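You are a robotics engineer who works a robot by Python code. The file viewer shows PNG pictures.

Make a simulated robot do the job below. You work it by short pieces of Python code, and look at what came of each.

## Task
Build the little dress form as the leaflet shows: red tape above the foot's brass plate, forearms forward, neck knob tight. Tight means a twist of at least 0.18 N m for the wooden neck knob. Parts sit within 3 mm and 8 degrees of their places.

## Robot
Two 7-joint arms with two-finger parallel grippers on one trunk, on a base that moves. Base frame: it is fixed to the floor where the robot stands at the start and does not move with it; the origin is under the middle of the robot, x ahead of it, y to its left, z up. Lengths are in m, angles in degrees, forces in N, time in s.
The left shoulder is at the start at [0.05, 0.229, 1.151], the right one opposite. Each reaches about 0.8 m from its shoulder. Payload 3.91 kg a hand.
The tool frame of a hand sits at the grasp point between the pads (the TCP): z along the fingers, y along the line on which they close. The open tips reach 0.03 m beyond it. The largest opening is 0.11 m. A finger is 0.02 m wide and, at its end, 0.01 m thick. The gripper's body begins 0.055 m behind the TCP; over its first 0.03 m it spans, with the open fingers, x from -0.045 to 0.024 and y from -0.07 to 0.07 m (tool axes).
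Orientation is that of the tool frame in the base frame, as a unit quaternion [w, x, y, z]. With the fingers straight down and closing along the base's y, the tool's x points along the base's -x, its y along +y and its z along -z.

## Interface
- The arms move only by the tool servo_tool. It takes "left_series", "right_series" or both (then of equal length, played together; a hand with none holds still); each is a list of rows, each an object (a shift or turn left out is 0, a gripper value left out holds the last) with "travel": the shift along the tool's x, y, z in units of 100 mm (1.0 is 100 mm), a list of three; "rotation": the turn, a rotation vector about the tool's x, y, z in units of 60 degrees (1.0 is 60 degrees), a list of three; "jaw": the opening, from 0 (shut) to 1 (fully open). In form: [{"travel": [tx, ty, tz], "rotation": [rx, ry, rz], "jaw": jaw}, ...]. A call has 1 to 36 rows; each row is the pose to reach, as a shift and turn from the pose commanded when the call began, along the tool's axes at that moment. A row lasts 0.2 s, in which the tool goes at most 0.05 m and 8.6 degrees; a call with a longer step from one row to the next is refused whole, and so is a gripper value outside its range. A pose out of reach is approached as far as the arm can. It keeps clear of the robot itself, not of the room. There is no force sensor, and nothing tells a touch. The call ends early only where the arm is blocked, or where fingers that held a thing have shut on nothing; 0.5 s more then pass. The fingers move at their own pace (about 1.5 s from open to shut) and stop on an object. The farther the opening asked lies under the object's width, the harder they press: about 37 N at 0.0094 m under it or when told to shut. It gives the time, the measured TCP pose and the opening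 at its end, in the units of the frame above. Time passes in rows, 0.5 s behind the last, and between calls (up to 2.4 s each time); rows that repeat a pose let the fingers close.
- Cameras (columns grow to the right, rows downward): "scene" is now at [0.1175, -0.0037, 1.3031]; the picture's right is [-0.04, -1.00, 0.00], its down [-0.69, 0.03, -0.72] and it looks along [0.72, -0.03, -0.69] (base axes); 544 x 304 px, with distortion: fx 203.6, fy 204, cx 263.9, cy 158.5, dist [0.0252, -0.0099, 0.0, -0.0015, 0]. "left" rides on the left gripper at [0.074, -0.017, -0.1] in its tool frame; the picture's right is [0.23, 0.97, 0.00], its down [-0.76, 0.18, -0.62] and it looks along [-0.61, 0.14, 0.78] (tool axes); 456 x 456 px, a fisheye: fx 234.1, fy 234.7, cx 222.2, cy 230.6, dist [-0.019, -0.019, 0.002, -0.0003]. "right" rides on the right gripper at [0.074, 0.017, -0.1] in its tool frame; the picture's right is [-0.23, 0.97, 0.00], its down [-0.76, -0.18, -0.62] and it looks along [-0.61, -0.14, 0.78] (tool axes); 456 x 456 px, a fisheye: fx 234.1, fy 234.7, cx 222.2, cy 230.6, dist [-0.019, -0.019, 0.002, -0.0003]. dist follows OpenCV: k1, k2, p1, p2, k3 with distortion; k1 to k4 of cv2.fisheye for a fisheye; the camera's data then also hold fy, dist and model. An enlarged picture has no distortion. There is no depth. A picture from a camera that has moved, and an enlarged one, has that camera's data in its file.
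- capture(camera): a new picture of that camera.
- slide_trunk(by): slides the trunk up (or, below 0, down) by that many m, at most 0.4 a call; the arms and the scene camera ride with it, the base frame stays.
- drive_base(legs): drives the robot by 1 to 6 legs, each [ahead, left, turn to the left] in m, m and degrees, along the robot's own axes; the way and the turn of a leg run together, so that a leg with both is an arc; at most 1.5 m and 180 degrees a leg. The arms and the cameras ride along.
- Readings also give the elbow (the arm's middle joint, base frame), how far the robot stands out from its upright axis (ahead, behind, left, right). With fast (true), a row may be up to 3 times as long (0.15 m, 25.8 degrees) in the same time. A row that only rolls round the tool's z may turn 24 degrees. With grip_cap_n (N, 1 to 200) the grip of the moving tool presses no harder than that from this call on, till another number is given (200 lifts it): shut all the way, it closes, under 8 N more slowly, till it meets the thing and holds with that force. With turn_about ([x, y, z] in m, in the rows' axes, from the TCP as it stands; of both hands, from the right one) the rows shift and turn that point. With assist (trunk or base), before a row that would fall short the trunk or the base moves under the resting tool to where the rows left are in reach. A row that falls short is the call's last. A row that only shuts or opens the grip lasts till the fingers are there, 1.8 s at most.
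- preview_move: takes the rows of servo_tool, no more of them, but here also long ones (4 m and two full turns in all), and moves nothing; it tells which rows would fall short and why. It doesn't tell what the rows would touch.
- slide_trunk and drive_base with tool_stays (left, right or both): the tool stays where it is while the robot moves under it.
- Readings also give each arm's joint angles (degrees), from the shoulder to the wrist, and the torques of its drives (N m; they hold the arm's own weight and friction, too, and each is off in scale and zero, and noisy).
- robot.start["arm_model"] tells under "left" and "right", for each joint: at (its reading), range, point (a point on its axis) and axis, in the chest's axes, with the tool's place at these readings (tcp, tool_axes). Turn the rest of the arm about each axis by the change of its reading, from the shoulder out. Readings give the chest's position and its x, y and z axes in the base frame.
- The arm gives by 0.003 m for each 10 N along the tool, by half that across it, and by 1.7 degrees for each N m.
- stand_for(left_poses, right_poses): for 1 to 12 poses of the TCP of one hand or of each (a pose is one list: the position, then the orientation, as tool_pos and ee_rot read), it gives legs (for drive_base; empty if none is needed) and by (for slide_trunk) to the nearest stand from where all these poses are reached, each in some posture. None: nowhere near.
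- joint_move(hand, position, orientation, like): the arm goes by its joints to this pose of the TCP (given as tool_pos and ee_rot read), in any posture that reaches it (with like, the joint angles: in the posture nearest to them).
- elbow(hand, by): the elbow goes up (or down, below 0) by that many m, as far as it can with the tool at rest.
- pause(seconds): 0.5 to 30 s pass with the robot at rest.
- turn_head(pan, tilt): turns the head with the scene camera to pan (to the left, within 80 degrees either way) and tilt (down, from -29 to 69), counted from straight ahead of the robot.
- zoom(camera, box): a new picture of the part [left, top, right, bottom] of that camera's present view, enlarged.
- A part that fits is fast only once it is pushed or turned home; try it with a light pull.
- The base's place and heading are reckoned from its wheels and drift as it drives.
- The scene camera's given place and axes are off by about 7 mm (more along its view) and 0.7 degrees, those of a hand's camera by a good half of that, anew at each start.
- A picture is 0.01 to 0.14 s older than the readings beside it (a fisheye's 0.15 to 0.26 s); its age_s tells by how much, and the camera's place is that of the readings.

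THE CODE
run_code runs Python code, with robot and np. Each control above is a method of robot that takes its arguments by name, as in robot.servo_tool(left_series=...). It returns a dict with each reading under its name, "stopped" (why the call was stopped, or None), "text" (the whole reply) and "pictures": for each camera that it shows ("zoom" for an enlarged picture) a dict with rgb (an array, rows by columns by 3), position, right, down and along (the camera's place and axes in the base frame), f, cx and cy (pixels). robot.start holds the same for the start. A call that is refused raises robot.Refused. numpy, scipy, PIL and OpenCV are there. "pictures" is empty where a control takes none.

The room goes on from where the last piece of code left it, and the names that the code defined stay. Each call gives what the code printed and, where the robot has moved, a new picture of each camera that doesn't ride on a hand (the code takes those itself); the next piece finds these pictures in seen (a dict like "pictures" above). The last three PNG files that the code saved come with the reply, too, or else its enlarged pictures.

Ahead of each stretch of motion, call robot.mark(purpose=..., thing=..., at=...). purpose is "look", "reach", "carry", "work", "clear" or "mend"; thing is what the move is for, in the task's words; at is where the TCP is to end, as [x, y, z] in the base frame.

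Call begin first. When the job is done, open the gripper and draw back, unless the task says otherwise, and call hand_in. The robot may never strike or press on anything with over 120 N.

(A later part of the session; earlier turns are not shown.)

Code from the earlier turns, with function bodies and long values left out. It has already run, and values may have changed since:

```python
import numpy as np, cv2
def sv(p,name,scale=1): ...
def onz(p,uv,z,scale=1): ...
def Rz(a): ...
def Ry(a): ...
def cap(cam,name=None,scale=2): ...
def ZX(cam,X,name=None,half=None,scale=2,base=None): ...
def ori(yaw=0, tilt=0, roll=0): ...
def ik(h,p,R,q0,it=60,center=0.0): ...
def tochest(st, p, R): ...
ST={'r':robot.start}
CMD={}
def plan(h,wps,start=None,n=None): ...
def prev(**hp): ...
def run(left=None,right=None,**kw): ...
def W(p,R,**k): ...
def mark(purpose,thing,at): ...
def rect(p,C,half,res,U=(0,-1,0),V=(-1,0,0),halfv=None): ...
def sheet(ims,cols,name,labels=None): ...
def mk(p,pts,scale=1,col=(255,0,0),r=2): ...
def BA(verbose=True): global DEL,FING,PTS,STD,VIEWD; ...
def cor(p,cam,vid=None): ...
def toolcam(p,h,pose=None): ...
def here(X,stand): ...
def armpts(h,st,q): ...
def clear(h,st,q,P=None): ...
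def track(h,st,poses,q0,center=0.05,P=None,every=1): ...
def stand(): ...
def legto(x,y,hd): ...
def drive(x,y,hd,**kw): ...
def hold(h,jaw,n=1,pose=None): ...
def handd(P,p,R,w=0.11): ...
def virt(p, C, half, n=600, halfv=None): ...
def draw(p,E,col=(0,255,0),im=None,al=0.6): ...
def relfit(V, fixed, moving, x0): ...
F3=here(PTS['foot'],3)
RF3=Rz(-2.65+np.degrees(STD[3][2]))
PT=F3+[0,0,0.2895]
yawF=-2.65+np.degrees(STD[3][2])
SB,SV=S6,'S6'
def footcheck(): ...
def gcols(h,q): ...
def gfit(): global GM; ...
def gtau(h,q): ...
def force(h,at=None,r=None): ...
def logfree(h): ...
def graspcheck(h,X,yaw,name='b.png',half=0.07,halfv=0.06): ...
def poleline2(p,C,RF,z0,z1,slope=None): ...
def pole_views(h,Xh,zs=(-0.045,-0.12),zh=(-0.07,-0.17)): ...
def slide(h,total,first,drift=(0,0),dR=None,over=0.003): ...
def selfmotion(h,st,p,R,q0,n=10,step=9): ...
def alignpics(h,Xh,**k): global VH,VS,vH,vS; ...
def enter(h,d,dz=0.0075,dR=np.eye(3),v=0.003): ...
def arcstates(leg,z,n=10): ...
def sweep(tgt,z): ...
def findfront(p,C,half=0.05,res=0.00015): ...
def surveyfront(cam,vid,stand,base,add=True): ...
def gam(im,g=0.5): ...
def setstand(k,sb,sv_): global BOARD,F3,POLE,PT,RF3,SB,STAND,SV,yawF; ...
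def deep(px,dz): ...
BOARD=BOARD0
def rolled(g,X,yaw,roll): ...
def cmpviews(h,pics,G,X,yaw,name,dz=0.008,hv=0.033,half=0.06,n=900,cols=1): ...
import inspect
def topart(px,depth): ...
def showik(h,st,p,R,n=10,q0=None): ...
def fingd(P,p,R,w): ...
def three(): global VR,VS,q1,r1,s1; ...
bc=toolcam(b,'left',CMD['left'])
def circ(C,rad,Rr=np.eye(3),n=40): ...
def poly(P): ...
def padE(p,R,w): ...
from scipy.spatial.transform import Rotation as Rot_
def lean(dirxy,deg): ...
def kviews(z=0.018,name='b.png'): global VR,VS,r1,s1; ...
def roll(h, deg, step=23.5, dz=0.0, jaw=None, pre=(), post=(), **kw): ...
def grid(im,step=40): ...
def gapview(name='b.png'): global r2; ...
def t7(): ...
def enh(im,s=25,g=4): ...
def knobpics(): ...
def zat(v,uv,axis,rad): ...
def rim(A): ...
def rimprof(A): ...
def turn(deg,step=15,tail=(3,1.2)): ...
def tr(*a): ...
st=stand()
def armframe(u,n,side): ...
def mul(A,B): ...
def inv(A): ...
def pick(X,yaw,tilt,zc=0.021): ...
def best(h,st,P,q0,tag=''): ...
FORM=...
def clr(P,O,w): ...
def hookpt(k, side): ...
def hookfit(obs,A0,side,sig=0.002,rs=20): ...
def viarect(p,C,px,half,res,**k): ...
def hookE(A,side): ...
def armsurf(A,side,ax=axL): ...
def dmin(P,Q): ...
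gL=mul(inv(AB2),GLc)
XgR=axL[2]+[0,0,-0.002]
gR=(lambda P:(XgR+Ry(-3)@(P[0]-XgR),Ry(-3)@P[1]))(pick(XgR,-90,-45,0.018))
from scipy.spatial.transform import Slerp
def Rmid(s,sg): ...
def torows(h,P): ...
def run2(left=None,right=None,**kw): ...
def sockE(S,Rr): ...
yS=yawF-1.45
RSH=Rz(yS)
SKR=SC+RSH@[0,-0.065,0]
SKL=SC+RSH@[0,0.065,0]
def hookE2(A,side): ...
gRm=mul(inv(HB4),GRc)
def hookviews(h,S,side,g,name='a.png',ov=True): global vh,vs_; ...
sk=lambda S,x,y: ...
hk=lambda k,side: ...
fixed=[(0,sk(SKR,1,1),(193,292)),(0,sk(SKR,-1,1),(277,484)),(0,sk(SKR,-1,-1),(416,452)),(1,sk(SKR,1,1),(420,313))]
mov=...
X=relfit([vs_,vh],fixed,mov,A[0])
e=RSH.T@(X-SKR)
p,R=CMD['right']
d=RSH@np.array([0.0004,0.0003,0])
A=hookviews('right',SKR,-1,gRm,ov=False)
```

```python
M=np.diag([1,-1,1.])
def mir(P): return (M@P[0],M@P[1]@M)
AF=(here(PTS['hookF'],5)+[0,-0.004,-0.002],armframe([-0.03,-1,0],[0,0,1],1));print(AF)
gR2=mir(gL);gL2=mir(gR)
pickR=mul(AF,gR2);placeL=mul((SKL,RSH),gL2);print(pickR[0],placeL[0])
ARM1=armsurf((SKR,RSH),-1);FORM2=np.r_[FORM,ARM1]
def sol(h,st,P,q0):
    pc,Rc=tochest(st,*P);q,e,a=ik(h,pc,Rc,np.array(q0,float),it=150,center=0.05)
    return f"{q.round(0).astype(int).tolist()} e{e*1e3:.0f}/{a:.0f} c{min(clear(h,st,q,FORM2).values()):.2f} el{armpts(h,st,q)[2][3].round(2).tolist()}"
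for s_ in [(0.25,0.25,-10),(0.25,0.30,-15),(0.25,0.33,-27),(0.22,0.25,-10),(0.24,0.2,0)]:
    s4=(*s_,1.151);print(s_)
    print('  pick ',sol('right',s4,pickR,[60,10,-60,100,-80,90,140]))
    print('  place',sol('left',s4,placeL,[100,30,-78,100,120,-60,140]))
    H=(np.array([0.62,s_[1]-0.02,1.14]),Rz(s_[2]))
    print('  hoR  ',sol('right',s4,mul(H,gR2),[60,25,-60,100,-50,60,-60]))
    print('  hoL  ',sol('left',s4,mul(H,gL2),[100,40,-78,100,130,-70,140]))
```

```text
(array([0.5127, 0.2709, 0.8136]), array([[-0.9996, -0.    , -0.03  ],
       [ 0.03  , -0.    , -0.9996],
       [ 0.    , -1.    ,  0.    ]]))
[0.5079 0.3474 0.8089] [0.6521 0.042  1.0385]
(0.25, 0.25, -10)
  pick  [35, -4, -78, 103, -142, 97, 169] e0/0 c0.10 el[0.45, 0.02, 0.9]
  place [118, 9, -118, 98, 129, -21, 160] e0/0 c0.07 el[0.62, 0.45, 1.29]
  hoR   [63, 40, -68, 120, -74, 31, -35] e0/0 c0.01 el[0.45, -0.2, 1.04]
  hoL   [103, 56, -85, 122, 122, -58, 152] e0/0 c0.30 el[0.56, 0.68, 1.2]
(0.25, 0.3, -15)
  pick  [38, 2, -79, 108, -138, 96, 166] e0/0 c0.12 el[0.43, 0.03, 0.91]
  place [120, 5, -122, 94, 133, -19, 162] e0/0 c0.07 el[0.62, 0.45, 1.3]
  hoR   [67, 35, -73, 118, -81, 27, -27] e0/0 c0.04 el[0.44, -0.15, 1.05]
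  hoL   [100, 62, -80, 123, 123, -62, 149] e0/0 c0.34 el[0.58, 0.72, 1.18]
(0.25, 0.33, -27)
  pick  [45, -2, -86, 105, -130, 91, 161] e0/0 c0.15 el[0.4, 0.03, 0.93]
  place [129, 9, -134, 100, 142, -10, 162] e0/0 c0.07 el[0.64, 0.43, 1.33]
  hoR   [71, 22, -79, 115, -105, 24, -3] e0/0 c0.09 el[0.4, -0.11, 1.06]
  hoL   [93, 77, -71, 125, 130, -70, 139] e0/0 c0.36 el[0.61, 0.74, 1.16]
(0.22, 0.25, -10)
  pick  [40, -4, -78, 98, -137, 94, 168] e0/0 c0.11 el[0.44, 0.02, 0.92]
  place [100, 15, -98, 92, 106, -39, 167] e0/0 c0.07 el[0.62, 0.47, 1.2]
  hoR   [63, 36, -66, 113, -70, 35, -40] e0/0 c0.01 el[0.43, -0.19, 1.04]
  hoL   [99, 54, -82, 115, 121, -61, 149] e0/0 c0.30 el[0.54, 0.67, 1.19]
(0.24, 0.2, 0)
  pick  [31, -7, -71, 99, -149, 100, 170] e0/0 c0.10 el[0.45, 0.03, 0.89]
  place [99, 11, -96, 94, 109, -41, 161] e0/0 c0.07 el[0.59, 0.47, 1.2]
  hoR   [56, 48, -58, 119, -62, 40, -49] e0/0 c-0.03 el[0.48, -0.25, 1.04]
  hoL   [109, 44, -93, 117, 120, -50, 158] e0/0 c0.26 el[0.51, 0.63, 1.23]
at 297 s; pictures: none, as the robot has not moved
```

```python
print('rod foot',onz(bc,np.array([833,240])/2,0.0))
XgL=XgR*[1,-1,1]
gL2=(lambda P:(XgL+Ry(-3)@(P[0]-XgL),Ry(-3)@P[1]))(pick(XgL,82,-30,0.018));placeL=mul((SKL,RSH),gL2)
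for s_ in [(0.24,0.30,-18),(0.22,0.30,-20),(0.22,0.34,-27),(0.2,0.3,-15)]:
    s4=(*s_,1.151);print(s_)
    print('  pick ',sol('right',s4,pickR,[60,10,-60,100,-80,90,140]))
    print('  place',sol('left',s4,placeL,[100,30,-78,100,120,-60,140]))
    for X,yw in [((0.60,0.27,1.14),-25),((0.62,0.25,1.14),-30)]:
        H=(np.array(X),Rz(yw))
        print('  hoR  ',sol('right',s4,mul(H,gR2),[60,25,-60,100,-50,60,-60]))
        print('  hoL  ',sol('left',s4,mul(H,gL2),[100,40,-78,100,130,-70,140]))
b=cap('left');c=cap('right');sv(np.hstack([b['rgb'],c['rgb']]),'b.png',1.3)
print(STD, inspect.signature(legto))
```

```text
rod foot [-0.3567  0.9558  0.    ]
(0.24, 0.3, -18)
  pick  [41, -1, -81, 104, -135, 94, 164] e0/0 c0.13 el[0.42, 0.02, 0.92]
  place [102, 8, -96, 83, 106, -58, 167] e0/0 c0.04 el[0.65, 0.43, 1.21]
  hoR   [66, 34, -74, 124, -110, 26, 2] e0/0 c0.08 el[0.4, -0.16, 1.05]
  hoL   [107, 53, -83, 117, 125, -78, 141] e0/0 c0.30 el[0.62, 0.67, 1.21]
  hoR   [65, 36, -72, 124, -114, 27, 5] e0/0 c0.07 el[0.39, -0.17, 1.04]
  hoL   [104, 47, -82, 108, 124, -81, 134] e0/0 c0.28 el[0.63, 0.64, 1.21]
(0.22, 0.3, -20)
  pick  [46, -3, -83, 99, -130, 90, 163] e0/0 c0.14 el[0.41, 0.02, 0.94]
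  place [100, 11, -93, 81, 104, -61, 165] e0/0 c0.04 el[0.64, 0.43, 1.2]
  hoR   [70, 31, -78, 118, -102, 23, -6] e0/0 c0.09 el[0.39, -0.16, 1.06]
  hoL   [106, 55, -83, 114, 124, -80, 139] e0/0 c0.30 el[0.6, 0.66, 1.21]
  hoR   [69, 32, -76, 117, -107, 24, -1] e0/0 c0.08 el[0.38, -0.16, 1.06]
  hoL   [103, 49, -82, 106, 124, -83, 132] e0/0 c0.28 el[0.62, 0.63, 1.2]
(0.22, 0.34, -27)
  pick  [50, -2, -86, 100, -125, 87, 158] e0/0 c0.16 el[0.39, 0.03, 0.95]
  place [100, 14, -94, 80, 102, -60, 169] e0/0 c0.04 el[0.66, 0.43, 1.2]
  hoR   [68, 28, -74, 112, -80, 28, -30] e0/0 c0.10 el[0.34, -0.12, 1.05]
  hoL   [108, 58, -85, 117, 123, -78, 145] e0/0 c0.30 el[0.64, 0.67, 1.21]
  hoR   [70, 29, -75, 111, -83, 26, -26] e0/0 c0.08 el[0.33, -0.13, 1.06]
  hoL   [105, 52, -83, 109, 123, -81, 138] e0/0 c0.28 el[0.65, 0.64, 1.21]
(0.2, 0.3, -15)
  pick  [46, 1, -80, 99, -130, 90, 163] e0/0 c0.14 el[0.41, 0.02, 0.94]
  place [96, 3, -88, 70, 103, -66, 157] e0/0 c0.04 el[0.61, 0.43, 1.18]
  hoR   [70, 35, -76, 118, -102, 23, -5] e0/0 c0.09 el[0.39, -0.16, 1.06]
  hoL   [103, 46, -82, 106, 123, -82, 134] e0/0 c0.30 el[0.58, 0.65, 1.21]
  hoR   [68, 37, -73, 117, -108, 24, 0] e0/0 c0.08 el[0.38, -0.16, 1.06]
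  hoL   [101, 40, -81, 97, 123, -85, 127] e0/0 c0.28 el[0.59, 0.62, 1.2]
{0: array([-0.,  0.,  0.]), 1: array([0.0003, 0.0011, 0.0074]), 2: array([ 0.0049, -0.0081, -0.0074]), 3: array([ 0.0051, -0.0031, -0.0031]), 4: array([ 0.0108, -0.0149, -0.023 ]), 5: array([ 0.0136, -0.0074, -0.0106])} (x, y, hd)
at 297 s; pictures: b.png
```

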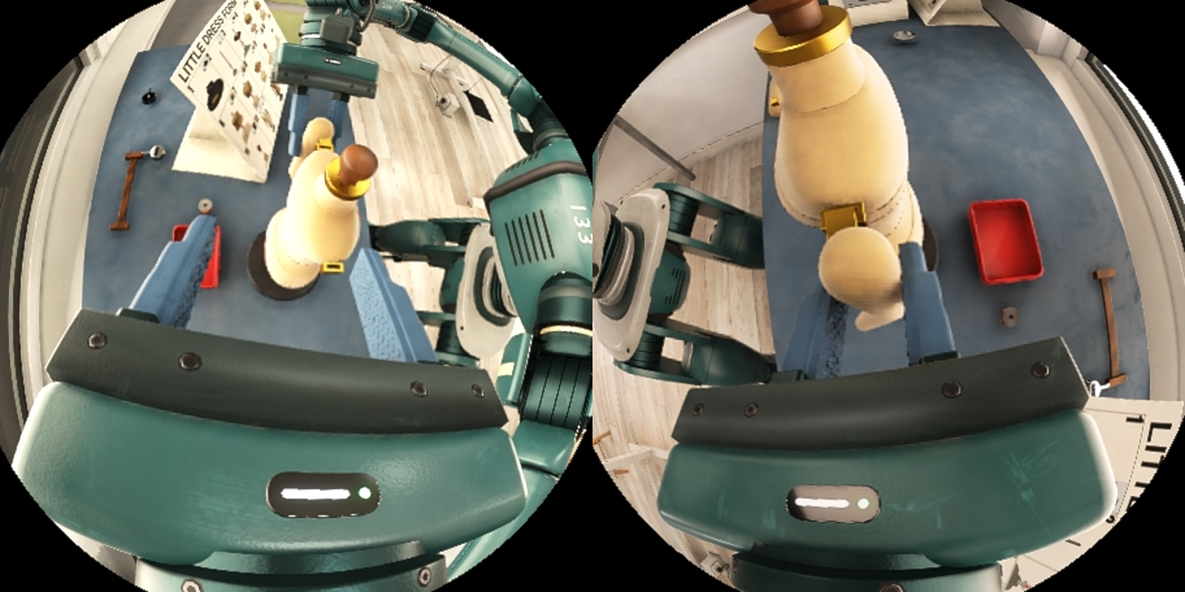

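```python
p,R=CMD['right']
wr=[W(p-R[:,2]*0.05+[0,-0.03,0],R,v=0.02,r=0.02,jaw=0.055),W(np.array([0.58,-0.235,1.11]),ori(235,-25),v=0.035,r=0.03),W(np.array([0.515,-0.20,1.12]),ori(195,-8),v=0.035)]
PR=plan('right',wr);print(len(PR))
_=track('right',st,PR,ST['r']['right_joint angles'],every=3,P=np.r_[FORM2,BOARD]);clr(PR,FORM2,0.05)
mark('clear','first arm',PR[-1][0])
r=run(right=[(p-[0,0,0.0005],R,None),(p-[0,0,0.0005],R,0.05)])
if not r['stopped'] and r['right_grip_width']>0.045: r=run(right=PR)
S11=cap('scene');sv(ZX('scene',PT-[0,0.02,0.13],base=S11,half=135)['rgb'],'a.png',2)
sv(virt(cor(ZX('scene',SKR,base=S11,half=28),'scene',SV),SKR+[0,0,.006],0.018,600)['rgb'],'b.png')
TG=(0.21,0.29,-20)
for s4 in arcstates(legto(*TG),1.151):
    o=[]
    for h in ('left','right'):
        q=ST['r'][h+'_joint angles'];a,b_,_=armpts(h,s4,q);o+=[a.round(2),round(min(min(clear(h,s4,q,FORM2).values()),handd(FORM2,a,b_),fingd(FORM2,a,b_,0.07)),3)]
    print(np.round(s4,2),*o)
```

```text
16
0 [ 0.632  -0.1602  1.0458] [ 75.  29. -66. 102. -70.  73. -46.] err 0.0 0.0 el [ 0.39 -0.47  1.08] clr 0.05
3 [ 0.6283 -0.2073  1.0707] [ 78.  34. -65. 100. -64.  77. -50.] err 0.0 0.0 el [ 0.37 -0.49  1.1 ] clr 0.103
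6 [ 0.602  -0.2276  1.0947] [ 89.  41. -70. 110. -69.  77. -26.] err 0.0 0.0 el [ 0.34 -0.51  1.15] clr 0.135
9 [ 0.5725 -0.2282  1.1095] [101.  41. -77. 117. -72.  81.   2.] err 0.0 0.0 el [ 0.33 -0.51  1.2 ] clr 0.14
12 [ 0.5399 -0.2134  1.1162] [112.  38. -82. 122. -70.  85.  30.] err 0.0 0.0 el [ 0.34 -0.49  1.25] clr 0.13
15 [ 0.515 -0.2    1.12 ] [120.  33. -87. 123. -65.  87.  50.] err 0.0 0.0 el [ 0.35 -0.47  1.29] clr 0.125
[(8, 47), (10, 63), (17, 81), (31, 100), (43, 115), (51, 123), (59, 129), (67, 134), (73, 138), (79, 135), (84, 131), (88, 128), (94, 124), (100, 122), (106, 120), (109, 120)]
t=297.4 right p=[ 0.6315 -0.1524  1.0428] err_mm=[-0.9  0.8  1.2] err_deg=[-0.08  0.13 -0.11] grip=0.0502 stopped=None
   q [73.9, 27.4, -65.8, 101.7, -71.8, 72.9, -44.8] tau [15.36, -0.1, 3.33, 0.18, 0.57, -0.86, 0.1] elbow [0.39, -0.4685, 1.0796] chest [0.2642, -0.0025, 1.1518]
t=301.2 right p=[ 0.5173 -0.1993  1.1186] err_mm=[ 2.3  0.7 -1.4] err_deg=[-0.01  0.02 -0.02] grip=0.055 stopped=None
   q [106.3, 30.2, -73.4, 122.9, -71.0, 97.6, 54.3] tau [12.91, -0.73, 2.4, -2.37, -0.22, -0.1, 0.11] elbow [0.3792, -0.473, 1.2356] chest [0.2642, -0.0025, 1.1518]
[  0.27  -0.   -26.9    1.15] [0.71 0.04 1.2 ] 0.082 [ 0.52 -0.2   1.12] 0.105
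[  0.26   0.03 -26.21   1.15] [0.71 0.08 1.2 ] 0.111 [ 0.52 -0.16  1.12] 0.095
[  0.26   0.06 -25.52   1.15] [0.7  0.11 1.2 ] 0.142 [ 0.51 -0.13  1.12] 0.078
[  0.25   0.09 -24.83   1.15] [0.7  0.15 1.2 ] 0.169 [ 0.51 -0.1   1.12] 0.069
[  0.25   0.12 -24.14   1.15] [0.69 0.18 1.2 ] 0.193 [ 0.51 -0.07  1.12] 0.068
[  0.24   0.15 -23.45   1.15] [0.68 0.22 1.2 ] 0.217 [ 0.51 -0.03  1.12] 0.075
[  0.24   0.17 -22.76   1.15] [0.68 0.25 1.2 ] 0.244 [ 0.5  -0.    1.12] 0.078
[  0.23   0.2  -22.07   1.15] [0.67 0.28 1.2 ] 0.272 [0.5  0.03 1.12] 0.087
[  0.22   0.23 -21.38   1.15] [0.66 0.32 1.2 ] 0.301 [0.49 0.06 1.12] 0.101
[  0.22   0.26 -20.69   1.15] [0.65 0.35 1.2 ] 0.332 [0.49 0.09 1.12] 0.12
[  0.21   0.29 -20.     1.15] [0.65 0.39 1.2 ] 0.363 [0.49 0.13 1.12] 0.142
at 301 s; pictures: scene, a.png, b.png
```

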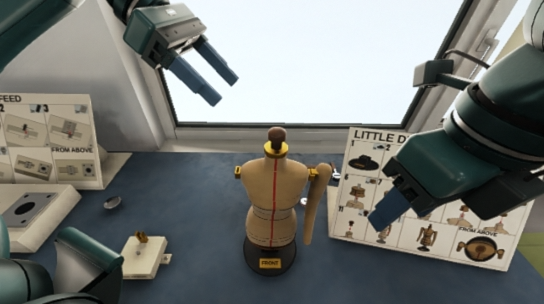

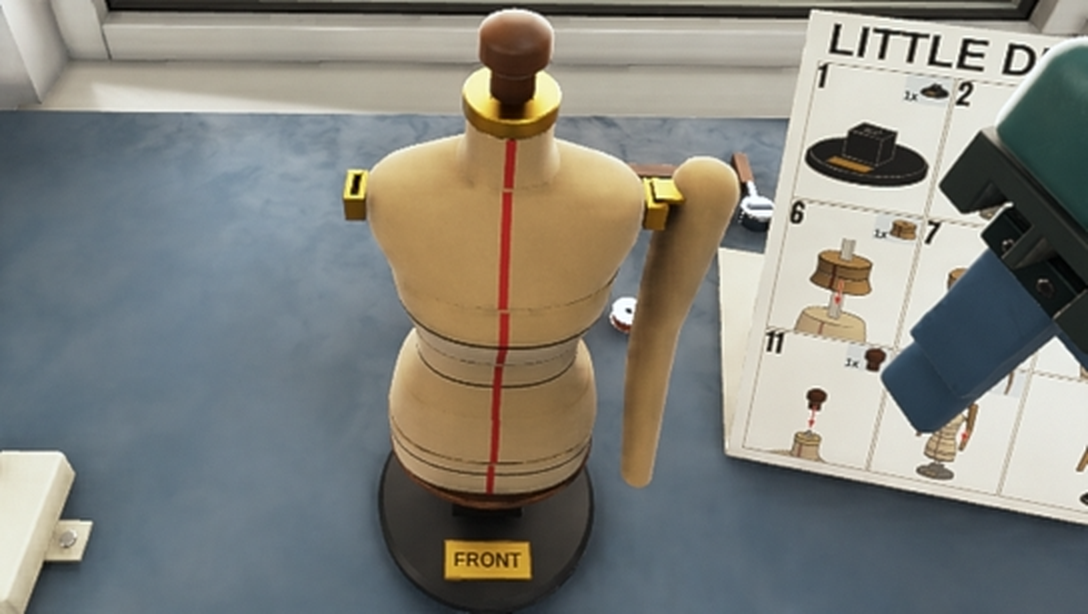

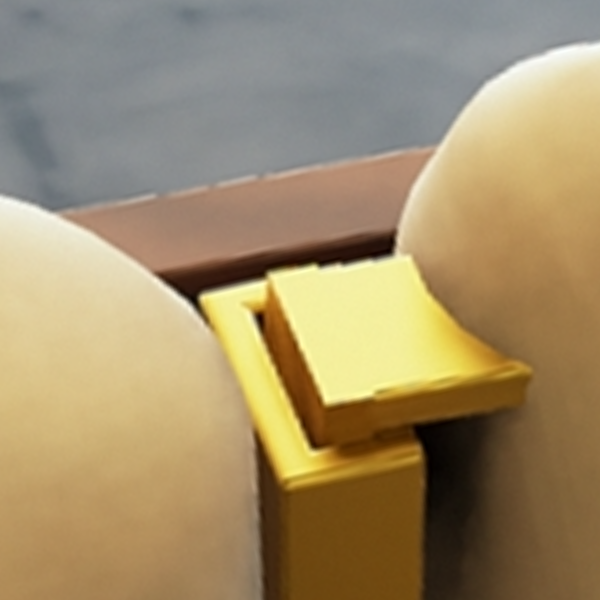

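```python
old=dict(PT=PT.copy(),F3=F3.copy(),yawF=yawF,RF3=RF3.copy(),SKL=SKL.copy(),SKR=SKR.copy(),FORM2=FORM2.copy(),BOARD=BOARD.copy(),AF=AF,yS=yS)
mark('reach','second arm',pickR[0])
r=drive(*TG)
S12=cap('scene','a.png',2);STD[6]=STD[5].copy()
fs=cor(ZX('scene',F3-[0.04,0,0.03],base=S12,half=45),'scene',SV)
FR=np.array([here(PTS[k],5) for k in ('frFL','frFR','frNL','frNR')])
sv(mk(fs,FR,2),'b.png')
sF=cor(ZX('scene',AF[0]+[0,0.09,-0.02],base=S12,half=90),'scene',SV);sv(mk(sF,np.array([AF[0]]),2),'c.png')
```

```text
leg [-0.16649260152037326, 0.2452786029635761, 6.899999999999999] -> [  0.2098   0.2948 -20.1   ] None
t=304.0 left p=[0.6459 0.3874 1.1984] err_mm=[-0.9 -0.3 -2.5] err_deg=[-0.04  0.05 -0.07] grip=0.07 stopped=None
   q [110.7, 76.4, -77.9, 111.2, 134.1, -80.5, 146.3] tau [8.3, -2.57, 5.0, -1.58, 0.57, 0.65, 0.09] elbow [0.5181, 0.7407, 1.1905] chest [0.209, 0.2934, 1.1527]
t=304.0 right p=[0.4822 0.129  1.1184] err_mm=[ 1.   2.4 -2.4] err_deg=[-0.01 -0.17  0.11] grip=0.055 stopped=None
   q [106.3, 30.2, -73.4, 122.9, -71.0, 97.6, 54.2] tau [11.77, 0.28, 2.73, -2.5, -0.21, -0.26, 0.04] elbow [0.3751, -0.1578, 1.2355] chest [0.209, 0.2934, 1.1527]
at 304 s; pictures: scene, a.png, b.png, c.png
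```

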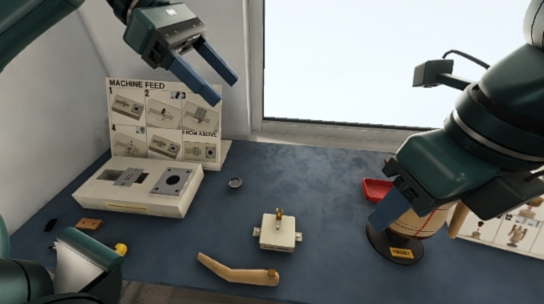

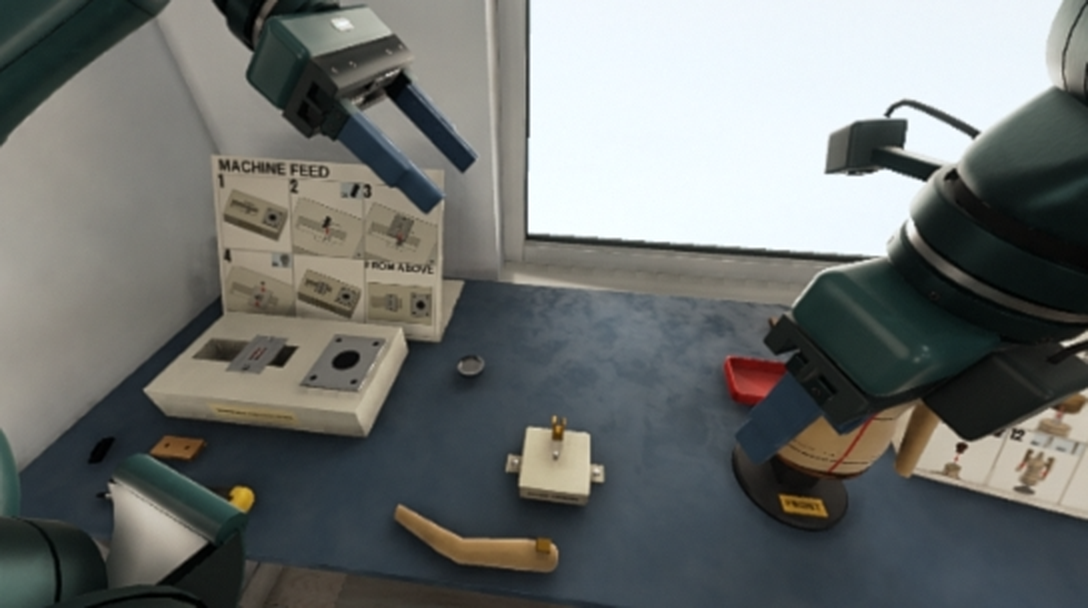

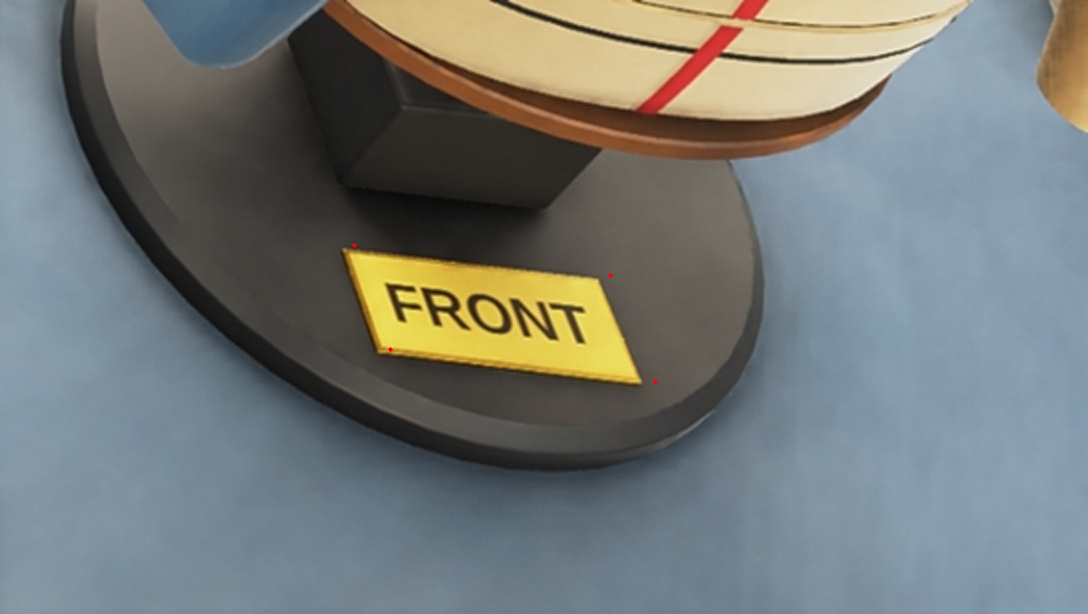

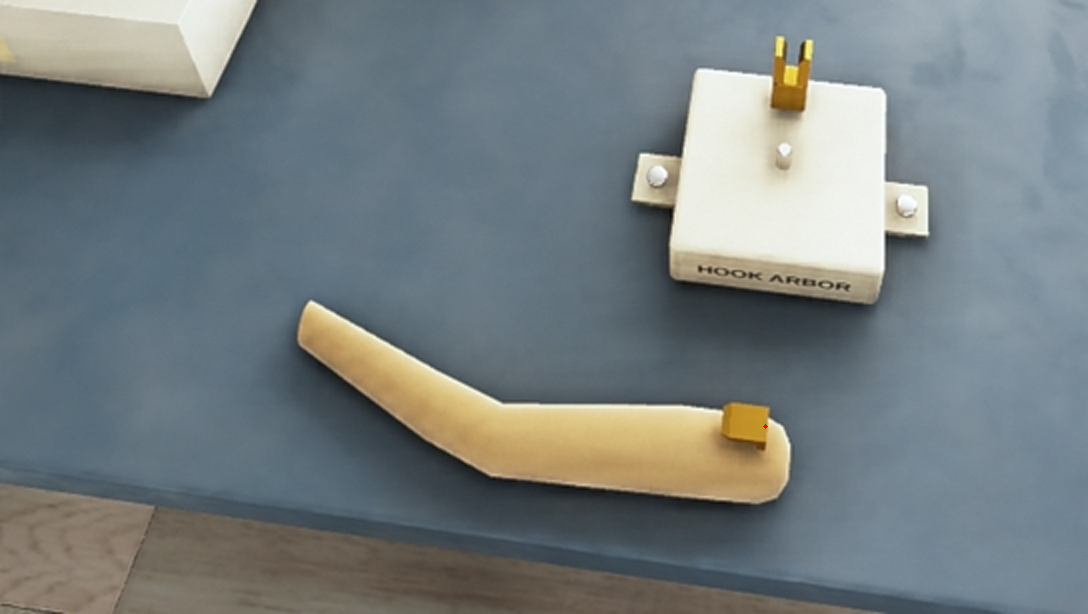

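```python
Q=np.array([onz(fs,np.array(uv)/2,z) for uv,z in zip([(343,248),(598,278),(379,351),(641,383)],FR[:,2])]);dS=(Q-FR).mean(0);print((Q-FR)*1e3)
PT=old['PT']+dS;F3=old['F3']+dS;FORM2=old['FORM2']+dS;BOARD=old['BOARD']+dS;SB=S12;st=stand()
SKL=old['SKL']+dS+RSH@[-0.002,0,0.0017];SKR=old['SKR']+dS+RSH@[-0.002,0,0.0017]
CF=np.array([0.52,0.36,0.793]);sv(grid(rect(sF,CF,0.13,0.00025,halfv=0.05)),'a.png')
sH=cor(ZX('scene',AF[0],base=S12,half=25),'scene',SV);CH=np.array([0.513,0.277,0.815])
sv(grid(rect(sH,CH,0.02,0.00005),100),'b.png')
```

```text
[[-0.8959  2.5272  0.    ]
 [-0.888   2.7359  0.    ]
 [-0.7655  2.3829  0.    ]
 [-0.7106  3.1137  0.    ]]
at 304 s; pictures: a.png, b.png
```

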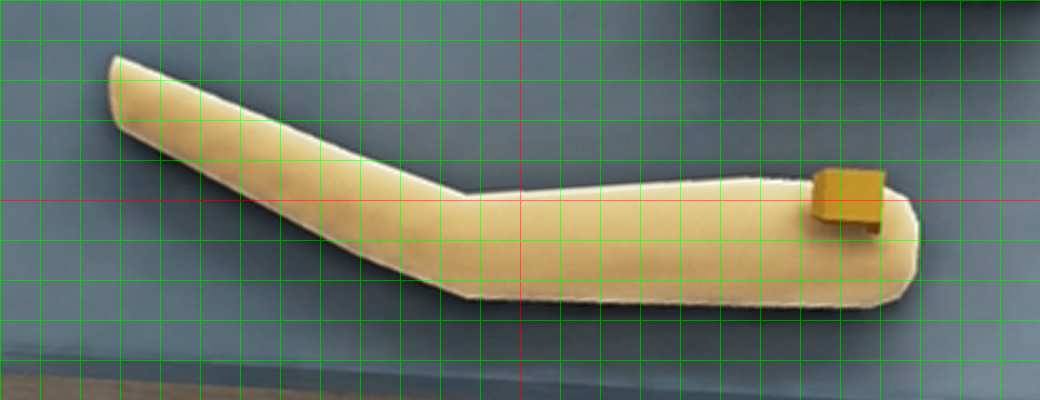

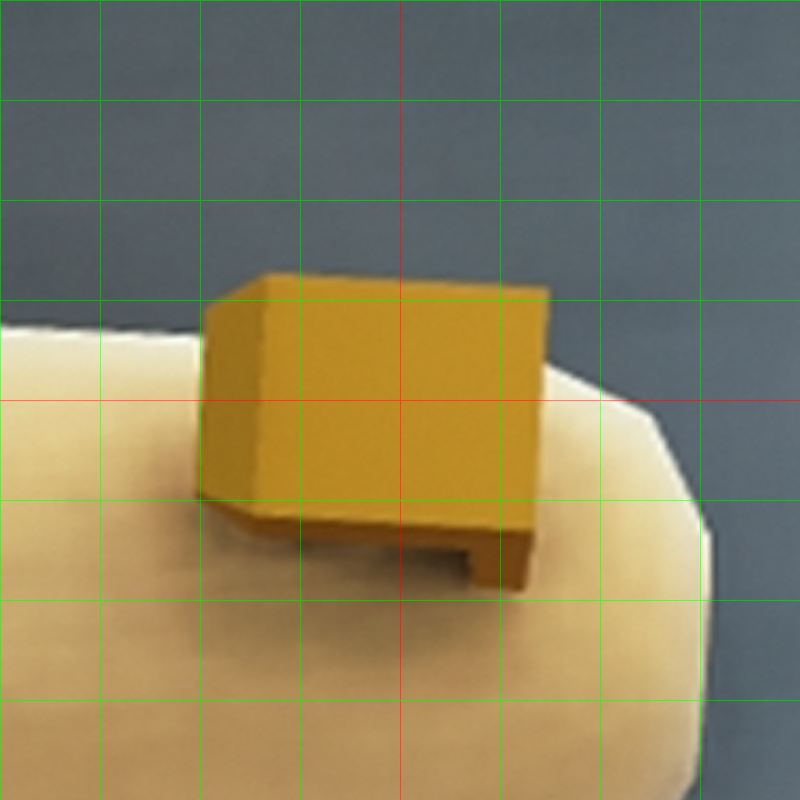

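```python
AF=(np.array([0.5127,0.273,0.8145]),armframe([-0.055,-1,-0.02],[0.015,0,1],1))
GR=pick([0.5086,0.356,0.7935],90.5,15,0.021);gR2=mul(inv(AF),GR)
HF=(np.array([0.61,0.28,1.15]),Rz(-25));HL2=mul(HF,gL2);HR2=mul(HF,gR2)
def handpts(p,R,w=0.06):
    L=[[x,y,z] for x in (-.024,.024) for y in np.linspace(-.07,.07,8) for z in (-.055,-.08,-.11)]+[[-.045,y,z] for y in (-.025,.025) for z in (-.07,-.12)]+[[x,s*(w/2+t),z] for x in (-.01,.01) for s in (-1,1) for t in (0,.012) for z in np.linspace(-.05,.03,6)]+[[.083+.025*a,y,-.112+.025*b_] for a,b_ in [(1,0),(0,1),(0,-1),(-1,0)] for y in (-.04,0,.04)]+[[.045*np.cos(t),.045*np.sin(t),z] for t in np.linspace(0,6.28,9) for z in (-.14,-.17,-.2,-.23)]
    return p+np.array(L)@R.T
p,R=CMD['right']
wr=[W(np.array([0.505,0.25,0.99]),ori(140,0),v=0.04,r=0.05,jaw=0.05),W(GR[0]+[0,-0.008,0.06],GR[1],v=0.035,r=0.025),W(GR[0]+[0,0,0.004],GR[1],v=0.016,r=0),W(*GR,v=0.002)]
PR=plan('right',wr);PL=plan('left',[W(*HL2,v=0.02)],n=len(PR)-8);PL=hold('left',None,len(PR)-len(PL))+PL;print(len(PR),len(PL))
Qr=track('right',st,PR,ST['r']['right_joint angles'],every=3,P=FORM2);Ql=track('left',st,PL,ST['r']['left_joint angles'],every=8,P=FORM2)
print('hand-hand',[int(1e3*dmin(handpts(*a[:2]),handpts(*b_[:2]))) for a,b_ in zip(PR,PL)])
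prev(right=PR);prev(left=PL)
ARB=np.array([[x,y,0.81] for x in np.linspace(.57,.66,5) for y in np.linspace(.22,.31,5)]+[[.65,.26,.85]])
def carry2(Gp,g,Hh):
    p,R=Gp;HRr=mul(Hh,g);bk=Hh[1]@[0,-1,0]
    Rm=lambda s:Slerp([0,1],Rot_.from_matrix([R,HRr[1]@Rz(-180)]))(s).as_matrix()@Rz(180*s)
    return plan('right',[W(p+[0,0,0.035],R,v=0.015,r=0.01),W(np.array([0.535,0.325,0.93]),Rm(.22),v=0.04,r=0.04),W(np.array([0.58,0.27,1.0]),Rm(.6),v=0.04,r=0.03),W(HRr[0]+bk*0.04-[0,0,0.04],HRr[1],v=0.04,r=0.015),W(HRr[0]+bk*0.003-[0,0,0.002],HRr[1],v=0.014,r=0),W(*HRr,v=0.003)],start=Gp)
PC=carry2(GR,gR2,HF);print(len(PC));_=track('right',st,PC,Qr[-1],every=3,P=FORM2)
HLP=handpts(*HL2,0.07)
print([(int(1e3*dmin(S_,ARB)),int(1e3*(S_[:,2].min()-0.78)),int(1e3*S_[:,0].min()),int(1e3*dmin(S_,HLP)),int(1e3*dmin(handpts(a,b_,.025),HLP))) for a,b_,j in PC for S_ in [armsurf(mul((a,b_),inv(gR2)),1)]])
```

```text
22 22
0 [0.4824 0.1329 1.1142] [109.  31. -77. 124. -70.  95.  58.] err 0.0 0.0 el [ 0.37 -0.16  1.25] clr 0.195
3 [0.4906 0.1754 1.0691] [113.  21. -89. 121. -72.  85.  83.] err 0.0 0.0 el [ 0.4  -0.12  1.27] clr 0.176
6 [0.4992 0.2203 1.0215] [112.  10. -97. 116. -73.  78. 108.] err 0.0 0.0 el [ 0.43 -0.07  1.27] clr 0.161
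9 [0.5051 0.2637 0.9723] [ 108.    2. -102.  110.  -75.   71.  131.] err 0.0 0.0 el [ 0.46 -0.03  1.24] clr 0.132
12 [0.5072 0.3046 0.9214] [ 101.   -3. -107.  106.  -81.   62.  155.] err 0.0 0.0 el [ 0.48 -0.01  1.21] clr 0.105
15 [0.5086 0.342  0.8663] [ 114.  -20. -126.  102.  -65.   30.  170.] err 0.0 0.0 el [0.47 0.08 1.26] clr 0.172
18 [0.5086 0.3501 0.8207] [ 105.  -21. -130.   96.  -70.   30.  170.] err 2.8 1.8 el [0.48 0.08 1.21] clr 0.145
21 [0.5086 0.3506 0.8138] [ 103.  -21. -130.   95.  -72.   30.  170.] err 3.0 1.9 el [0.48 0.08 1.21] clr 0.141
0 [0.6468 0.3877 1.2009] [110.  76. -77. 111. 134. -81. 147.] err 0.0 0.0 el [0.52 0.74 1.19] clr 0.444
8 [0.6461 0.3849 1.1986] [108.  75. -75. 111. 133. -81. 147.] err 0.0 0.0 el [0.52 0.74 1.19] clr 0.44
16 [0.6343 0.3327 1.1552] [105.  63. -78. 111. 128. -83. 139.] err 0.0 0.0 el [0.57 0.69 1.2 ] clr 0.357
21 [0.6278 0.3043 1.1316] [105.  56. -81. 111. 125. -84. 135.] err 0.0 0.0 el [0.59 0.66 1.2 ] clr 0.312
hand-hand [179, 170, 162, 154, 138, 126, 119, 118, 107, 94, 84, 76, 70, 63, 61, 66, 70, 74, 79, 77, 75, 73]
{'right': 22} every row is in reach
{'left': 22} every row is in reach
34
0 [0.5086 0.3506 0.8201] [ 105.  -21. -130.   96.  -71.   30.  170.] err 2.8 1.8 el [0.48 0.08 1.21] clr 0.144
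3 [0.5137 0.3457 0.8643] [ 117.  -21. -130.  101.  -55.   23.  170.] err 1.2 0.7 el [0.46 0.09 1.27] clr 0.184
6 [0.5273 0.3323 0.9055] [ 127.  -19. -133.  106.  -22.   13.  162.] err 0.0 0.0 el [0.44 0.09 1.32] clr 0.199
9 [0.541  0.3173 0.9371] [ 129.  -12. -134.  109.    6.   12.  153.] err 0.0 0.0 el [0.43 0.05 1.33] clr 0.176
12 [0.5546 0.301  0.9605] [ 128.   -5. -135.  110.   29.   13.  148.] err 0.0 0.0 el [0.43 0.02 1.33] clr 0.147
15 [0.5681 0.2846 0.9815] [ 127.    2. -136.  112.   48.   13.  147.] err 0.0 0.0 el [ 0.42 -0.02  1.33] clr 0.123
18 [0.5789 0.2712 0.9982] [ 127.    6. -137.  113.   62.   17.  151.] err 0.0 0.0 el [ 0.41 -0.05  1.33] clr 0.102
21 [0.5869 0.2612 1.0104] [ 124.   11. -138.  113.   70.   21.  162.] err 0.0 0.0 el [ 0.41 -0.07  1.31] clr 0.084
24 [0.5933 0.253  1.0202] [ 123.   12. -140.  114.   83.   29.  170.] err 0.0 0.0 el [ 0.41 -0.08  1.31] clr 0.074
27 [0.6003 0.247  1.0316] [ 104.   28. -120.  117.   90.   11.  170.] err 2.2 1.4 el [ 0.39 -0.15  1.21] clr 0.08
30 [0.6129 0.2667 1.0603] [  98.   28. -108.  115.  113.    2.  154.] err 0.0 0.0 el [ 0.4  -0.16  1.19] clr 0.087
33 [0.6185 0.2787 1.0728] [ 100.   26. -108.  114.  127.    2.  143.] err 0.0 0.0 el [ 0.4  -0.14  1.2 ] clr 0.094
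[(47, 3, 493, 293, 66), (46, 15, 493, 281, 57), (50, 30, 492, 267, 47), (56, 47, 487, 253, 32), (62, 59, 482, 239, 34), (69, 71, 477, 223, 43), (77, 83, 474, 207, 42), (85, 94, 470, 193, 43), (92, 105, 466, 180, 48), (100, 116, 464, 170, 51), (103, 125, 463, 161, 48), (94, 128, 463, 152, 48), (84, 129, 464, 144, 39), (76, 129, 467, 136, 37), (70, 129, 471, 129, 34), (65, 129, 476, 122, 37), (61, 127, 482, 114, 43), (56, 125, 488, 105, 38), (52, 121, 495, 94, 37), (49, 118, 503, 82, 43), (47, 116, 511, 69, 52), (47, 114, 521, 54, 47), (50, 113, 531, 41, 47), (54, 114, 540, 31, 52), (60, 116, 549, 22, 58), (67, 119, 560, 17, 66), (76, 125, 570, 16, 73), (86, 133, 581, 20, 69), (99, 147, 577, 24, 61), (109, 157, 580, 19, 49), (118, 167, 585, 19, 37), (129, 177, 589, 19, 26), (131, 179, 590, 19, 24), (131, 180, 590, 19, 23)]
at 304 s; pictures: scene
```

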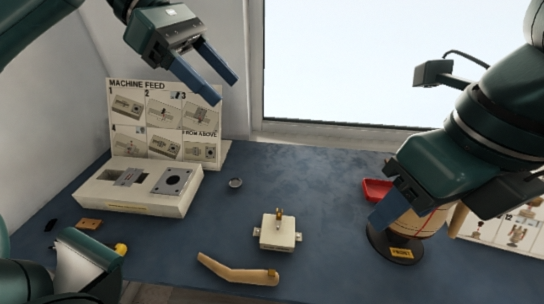

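```python
o=robot.preview_move(right_series=torows('right',PR));print(o['text'][:600])
for yw,t in [(90.5,15),(90.5,30),(270.5,-15),(270.5,0)]:
    g_=pick([0.5086,0.356,0.7935],yw,t,0.021);print(yw,t)
    _=selfmotion('right',st,g_[0],g_[1],np.array([46,-3,-83,99,-130,90,163 if yw<100 else -17.]),n=6)
```

```text
every row is in reach
90.5 15
[  16.  -16.  -57.   96. -162.  108.  135.] [0.3  0.12 0.87] 0.448
[  16.  -16.  -57.   96. -162.  108.  135.] [0.3  0.12 0.87] 0.448
[  16.  -16.  -57.   96. -162.  108.  135.] [0.3  0.12 0.87] 0.448
[  20.  -13.  -60.   96. -157.  106.  139.] [0.31 0.11 0.88] 0.428
[  28.   -9.  -66.   96. -147.  102.  148.] [0.34 0.08 0.89] 0.388
[  37.   -6.  -74.   96. -137.   96.  155.] [0.37 0.05 0.91] 0.354
[  46.   -4.  -82.   96. -129.   89.  162.] [0.4  0.03 0.94] 0.331
[  56.   -4.  -90.   96. -121.   81.  167.] [0.43 0.01 0.98] 0.32
[  61.   -4.  -94.   96. -117.   76.  170.] [0.44 0.01 1.  ] 0.318
[  61.   -4.  -94.   96. -117.   76.  170.] [0.44 0.01 1.  ] 0.318
[  61.   -4.  -94.   96. -117.   76.  170.] [0.44 0.01 1.  ] 0.318
[  61.   -4.  -94.   96. -117.   76.  170.] [0.44 0.01 1.  ] 0.318
[  61.   -4.  -94.   96. -117.   76.  170.] [0.44 0.01 1.  ] 0.318
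90.5 30
[   4.  -18.  -43.  101. -162.  103.  120.] [0.25 0.15 0.86] 0.439
[   4.  -18.  -43.  101. -162.  103.  120.] [0.25 0.15 0.86] 0.439
[   8.  -15.  -46.  101. -157.  101.  124.] [0.26 0.13 0.86] 0.439
[  15.   -8.  -53.  101. -148.   97.  133.] [0.28 0.09 0.86] 0.435
[  23.   -3.  -60.  101. -140.   91.  141.] [0.31 0.05 0.87] 0.391
[  32.    1.  -68.  101. -132.   84.  148.] [0.34 0.02 0.89] 0.353
[  41.    4.  -77.  101. -125.   76.  154.] [ 0.37 -0.01  0.92] 0.324
[  51.    5.  -86.  101. -119.   68.  160.] [ 0.4  -0.03  0.96] 0.308
[  60.    5.  -96.  101. -113.   59.  165.] [ 0.43 -0.04  1.  ] 0.302
[  70.    3. -105.  101. -107.   49.  169.] [ 0.45 -0.04  1.04] 0.305
[  73.    3. -107.  101. -106.   47.  170.] [ 0.46 -0.04  1.05] 0.308
[  73.    3. -107.  101. -106.   47.  170.] [ 0.46 -0.04  1.05] 0.308
[  73.    3. -107.  101. -106.   47.  170.] [ 0.46 -0.04  1.05] 0.308
270.5 -15
[  16.  -16.  -57.   96. -162.  108.  -45.] [0.3  0.12 0.87] 0.448
[  16.  -16.  -57.   96. -162.  108.  -45.] [0.3  0.12 0.87] 0.448
[  16.  -16.  -57.   96. -162.  108.  -45.] [0.3  0.12 0.87] 0.448
[  20.  -13.  -60.   96. -157.  106.  -41.] [0.31 0.11 0.88] 0.428
[  28.   -9.  -66.   96. -147.  102.  -32.] [0.34 0.08 0.89] 0.388
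[  37.   -6.  -74.   96. -137.   96.  -25.] [0.37 0.05 0.91] 0.354
[  46.   -4.  -82.   96. -129.   89.  -18.] [0.4  0.03 0.94] 0.331
[  56.   -4.  -90.   96. -121.   81.  -13.] [0.43 0.01 0.98] 0.32
[  65.   -4.  -98.   96. -113.   72.   -8.] [0.45 0.01 1.02] 0.319
[  75.   -6. -106.   96. -106.   63.   -4.] [0.47 0.01 1.07] 0.33
[  84.  -10. -114.   96.  -98.   53.   -2.] [0.48 0.03 1.11] 0.351
[  93.  -14. -122.   96.  -90.   42.   -1.] [0.49 0.05 1.16] 0.381
[ 101.  -20. -128.   96.  -81.   33.   -2.] [0.49 0.08 1.2 ] 0.418
270.5 0
[  30.  -18.  -70.   88. -156.  113.  -31.] [0.36 0.12 0.9 ] 0.411
[  30.  -18.  -70.   88. -156.  113.  -31.] [0.36 0.12 0.9 ] 0.411
[  30.  -18.  -70.   88. -156.  113.  -31.] [0.36 0.12 0.9 ] 0.411
[  30.  -18.  -70.   88. -156.  113.  -31.] [0.36 0.12 0.9 ] 0.411
[  33.  -17.  -73.   88. -151.  111.  -28.] [0.37 0.11 0.91] 0.398
[  41.  -15.  -79.   88. -140.  107.  -20.] [0.4  0.09 0.93] 0.372
[  50.  -14.  -86.   88. -130.  100.  -14.] [0.42 0.07 0.96] 0.356
[  59.  -14.  -94.   88. -120.   93.   -9.] [0.45 0.06 1.  ] 0.35
[  69.  -15. -101.   88. -110.   84.   -5.] [0.47 0.06 1.04] 0.355
[  78.  -17. -109.   88. -101.   75.   -2.] [0.48 0.07 1.09] 0.37
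[  87.  -21. -116.   88.  -92.   65.   -1.] [0.49 0.08 1.13] 0.395
[  88.  -21. -116.   88.  -91.   64.   -1.] [0.49 0.09 1.13] 0.398
[  88.  -21. -116.   88.  -91.   64.   -1.] [0.49 0.09 1.13] 0.398
at 304 s; pictures: scene
```

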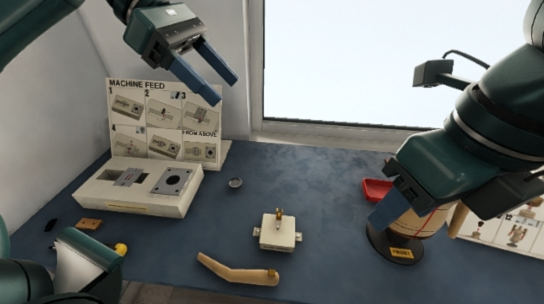

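```python
GR=pick([0.5086,0.356,0.7940],90.5,25,0.021);print('tip corner z',(GR[0]+GR[1]@[.01,0,.03])[2])
wr=[W(np.array([0.505,0.24,0.98]),ori(135,8),v=0.04,r=0.05,jaw=0.05),W(GR[0]+[0,-0.012,0.055],GR[1],v=0.035,r=0.025),W(GR[0]+[0,0,0.004],GR[1],v=0.016,r=0),W(*GR,v=0.002)]
PR=plan('right',wr);o=robot.preview_move(right_series=torows('right',PR));print(len(PR),o['text'][:400])
if o['text'].startswith('every row'):
    mark('reach','second arm',GR[0])
    r=run2(right=PR);force('right')
    c=cap('right');Xc=np.array([0.5086,0.356,0.793])
    i1=draw(virt(toolcam(ZX('right',Xc,base=c,half=75),'right',CMD['right']),Xc,0.04,600),padE(*CMD['right'],0.05)+[(np.array([0.5092,0.30,0.7945]),np.array([0.5085,0.373,0.792]))])
    vr=virt(toolcam(ZX('right',AF[0]+[0,.004,0],base=c,half=65),'right',CMD['right']),AF[0]+[0,.004,0],0.018,600)
    sheet([i1,draw(vr,hookE(AF,1))],2,'a.png')
```

```text
tip corner z 0.7816170472992632
22 every row is in reach
t=308.7 right p=[0.5094 0.3498 0.8111] err_mm=[ 0.7  2.7 -1.9] err_deg=[-0.17 -0.    0.25] grip=0.0507 stopped=None
   q [71.3, -0.7, -105.0, 98.5, -107.4, 54.5, 171.2] tau [11.95, -1.15, 2.6, 0.7, -0.16, -0.22, -0.01] elbow [0.4563, -0.0188, 1.0482] chest [0.2098, 0.2946, 1.1529]
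   ext F [-0.4  2.2  2.6] M [-0.14 -0.01 -0.09] dtau [-0.88  1.5  -0.86 -0.67 -0.15  0.46 -0.08]
at 309 s; pictures: scene, a.png
```

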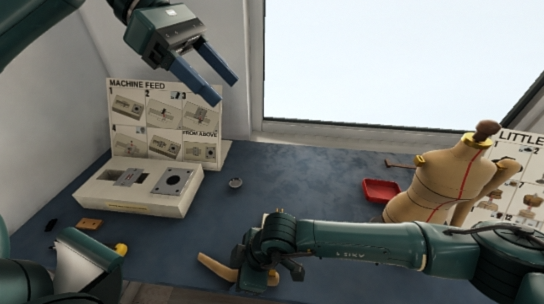

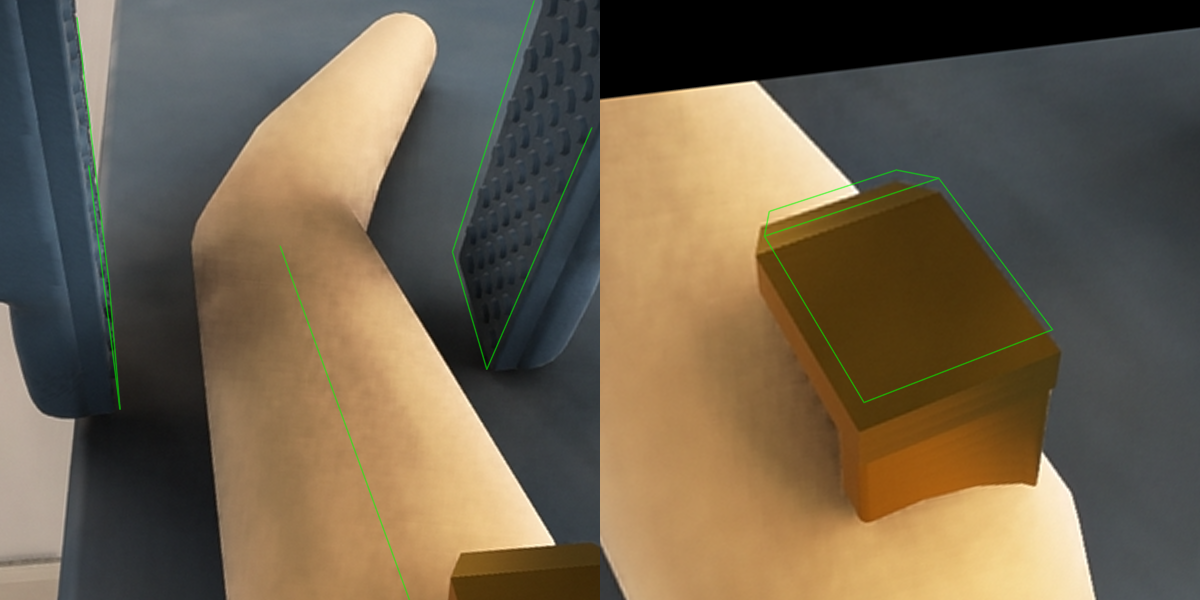

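```python
r=run(right=hold('right',0.0,2),grip_cap_n=26);GRc2=CMD['right']
vr=virt(toolcam(ZX('right',AF[0]+[0,.004,0],base=c,half=65),'right',CMD['right']),AF[0]+[0,.004,0],0.018,600)
S12=cap('scene');SB=S12
vsk=virt(cor(ZX('scene',SKL,base=S12,half=32),'scene',SV),SKL,0.018,600)
sheet([draw(vsk,sockE(SKL,RSH)),draw(vr,hookE(AF,1))],2,'a.png')
```

```text
t=310.3 right p=[0.509  0.3493 0.8108] err_mm=[ 0.3  2.2 -2.2] err_deg=[-0.09 -0.04  0.07] grip=0.025 stopped=None
   q [71.2, -0.3, -104.9, 98.7, -107.3, 54.3, 171.0] tau [11.77, -2.86, 2.63, 0.56, -0.16, -0.67, 0.09] elbow [0.4583, -0.0197, 1.0501] chest [0.2097, 0.2944, 1.1529]
at 310 s; pictures: scene, a.png
```

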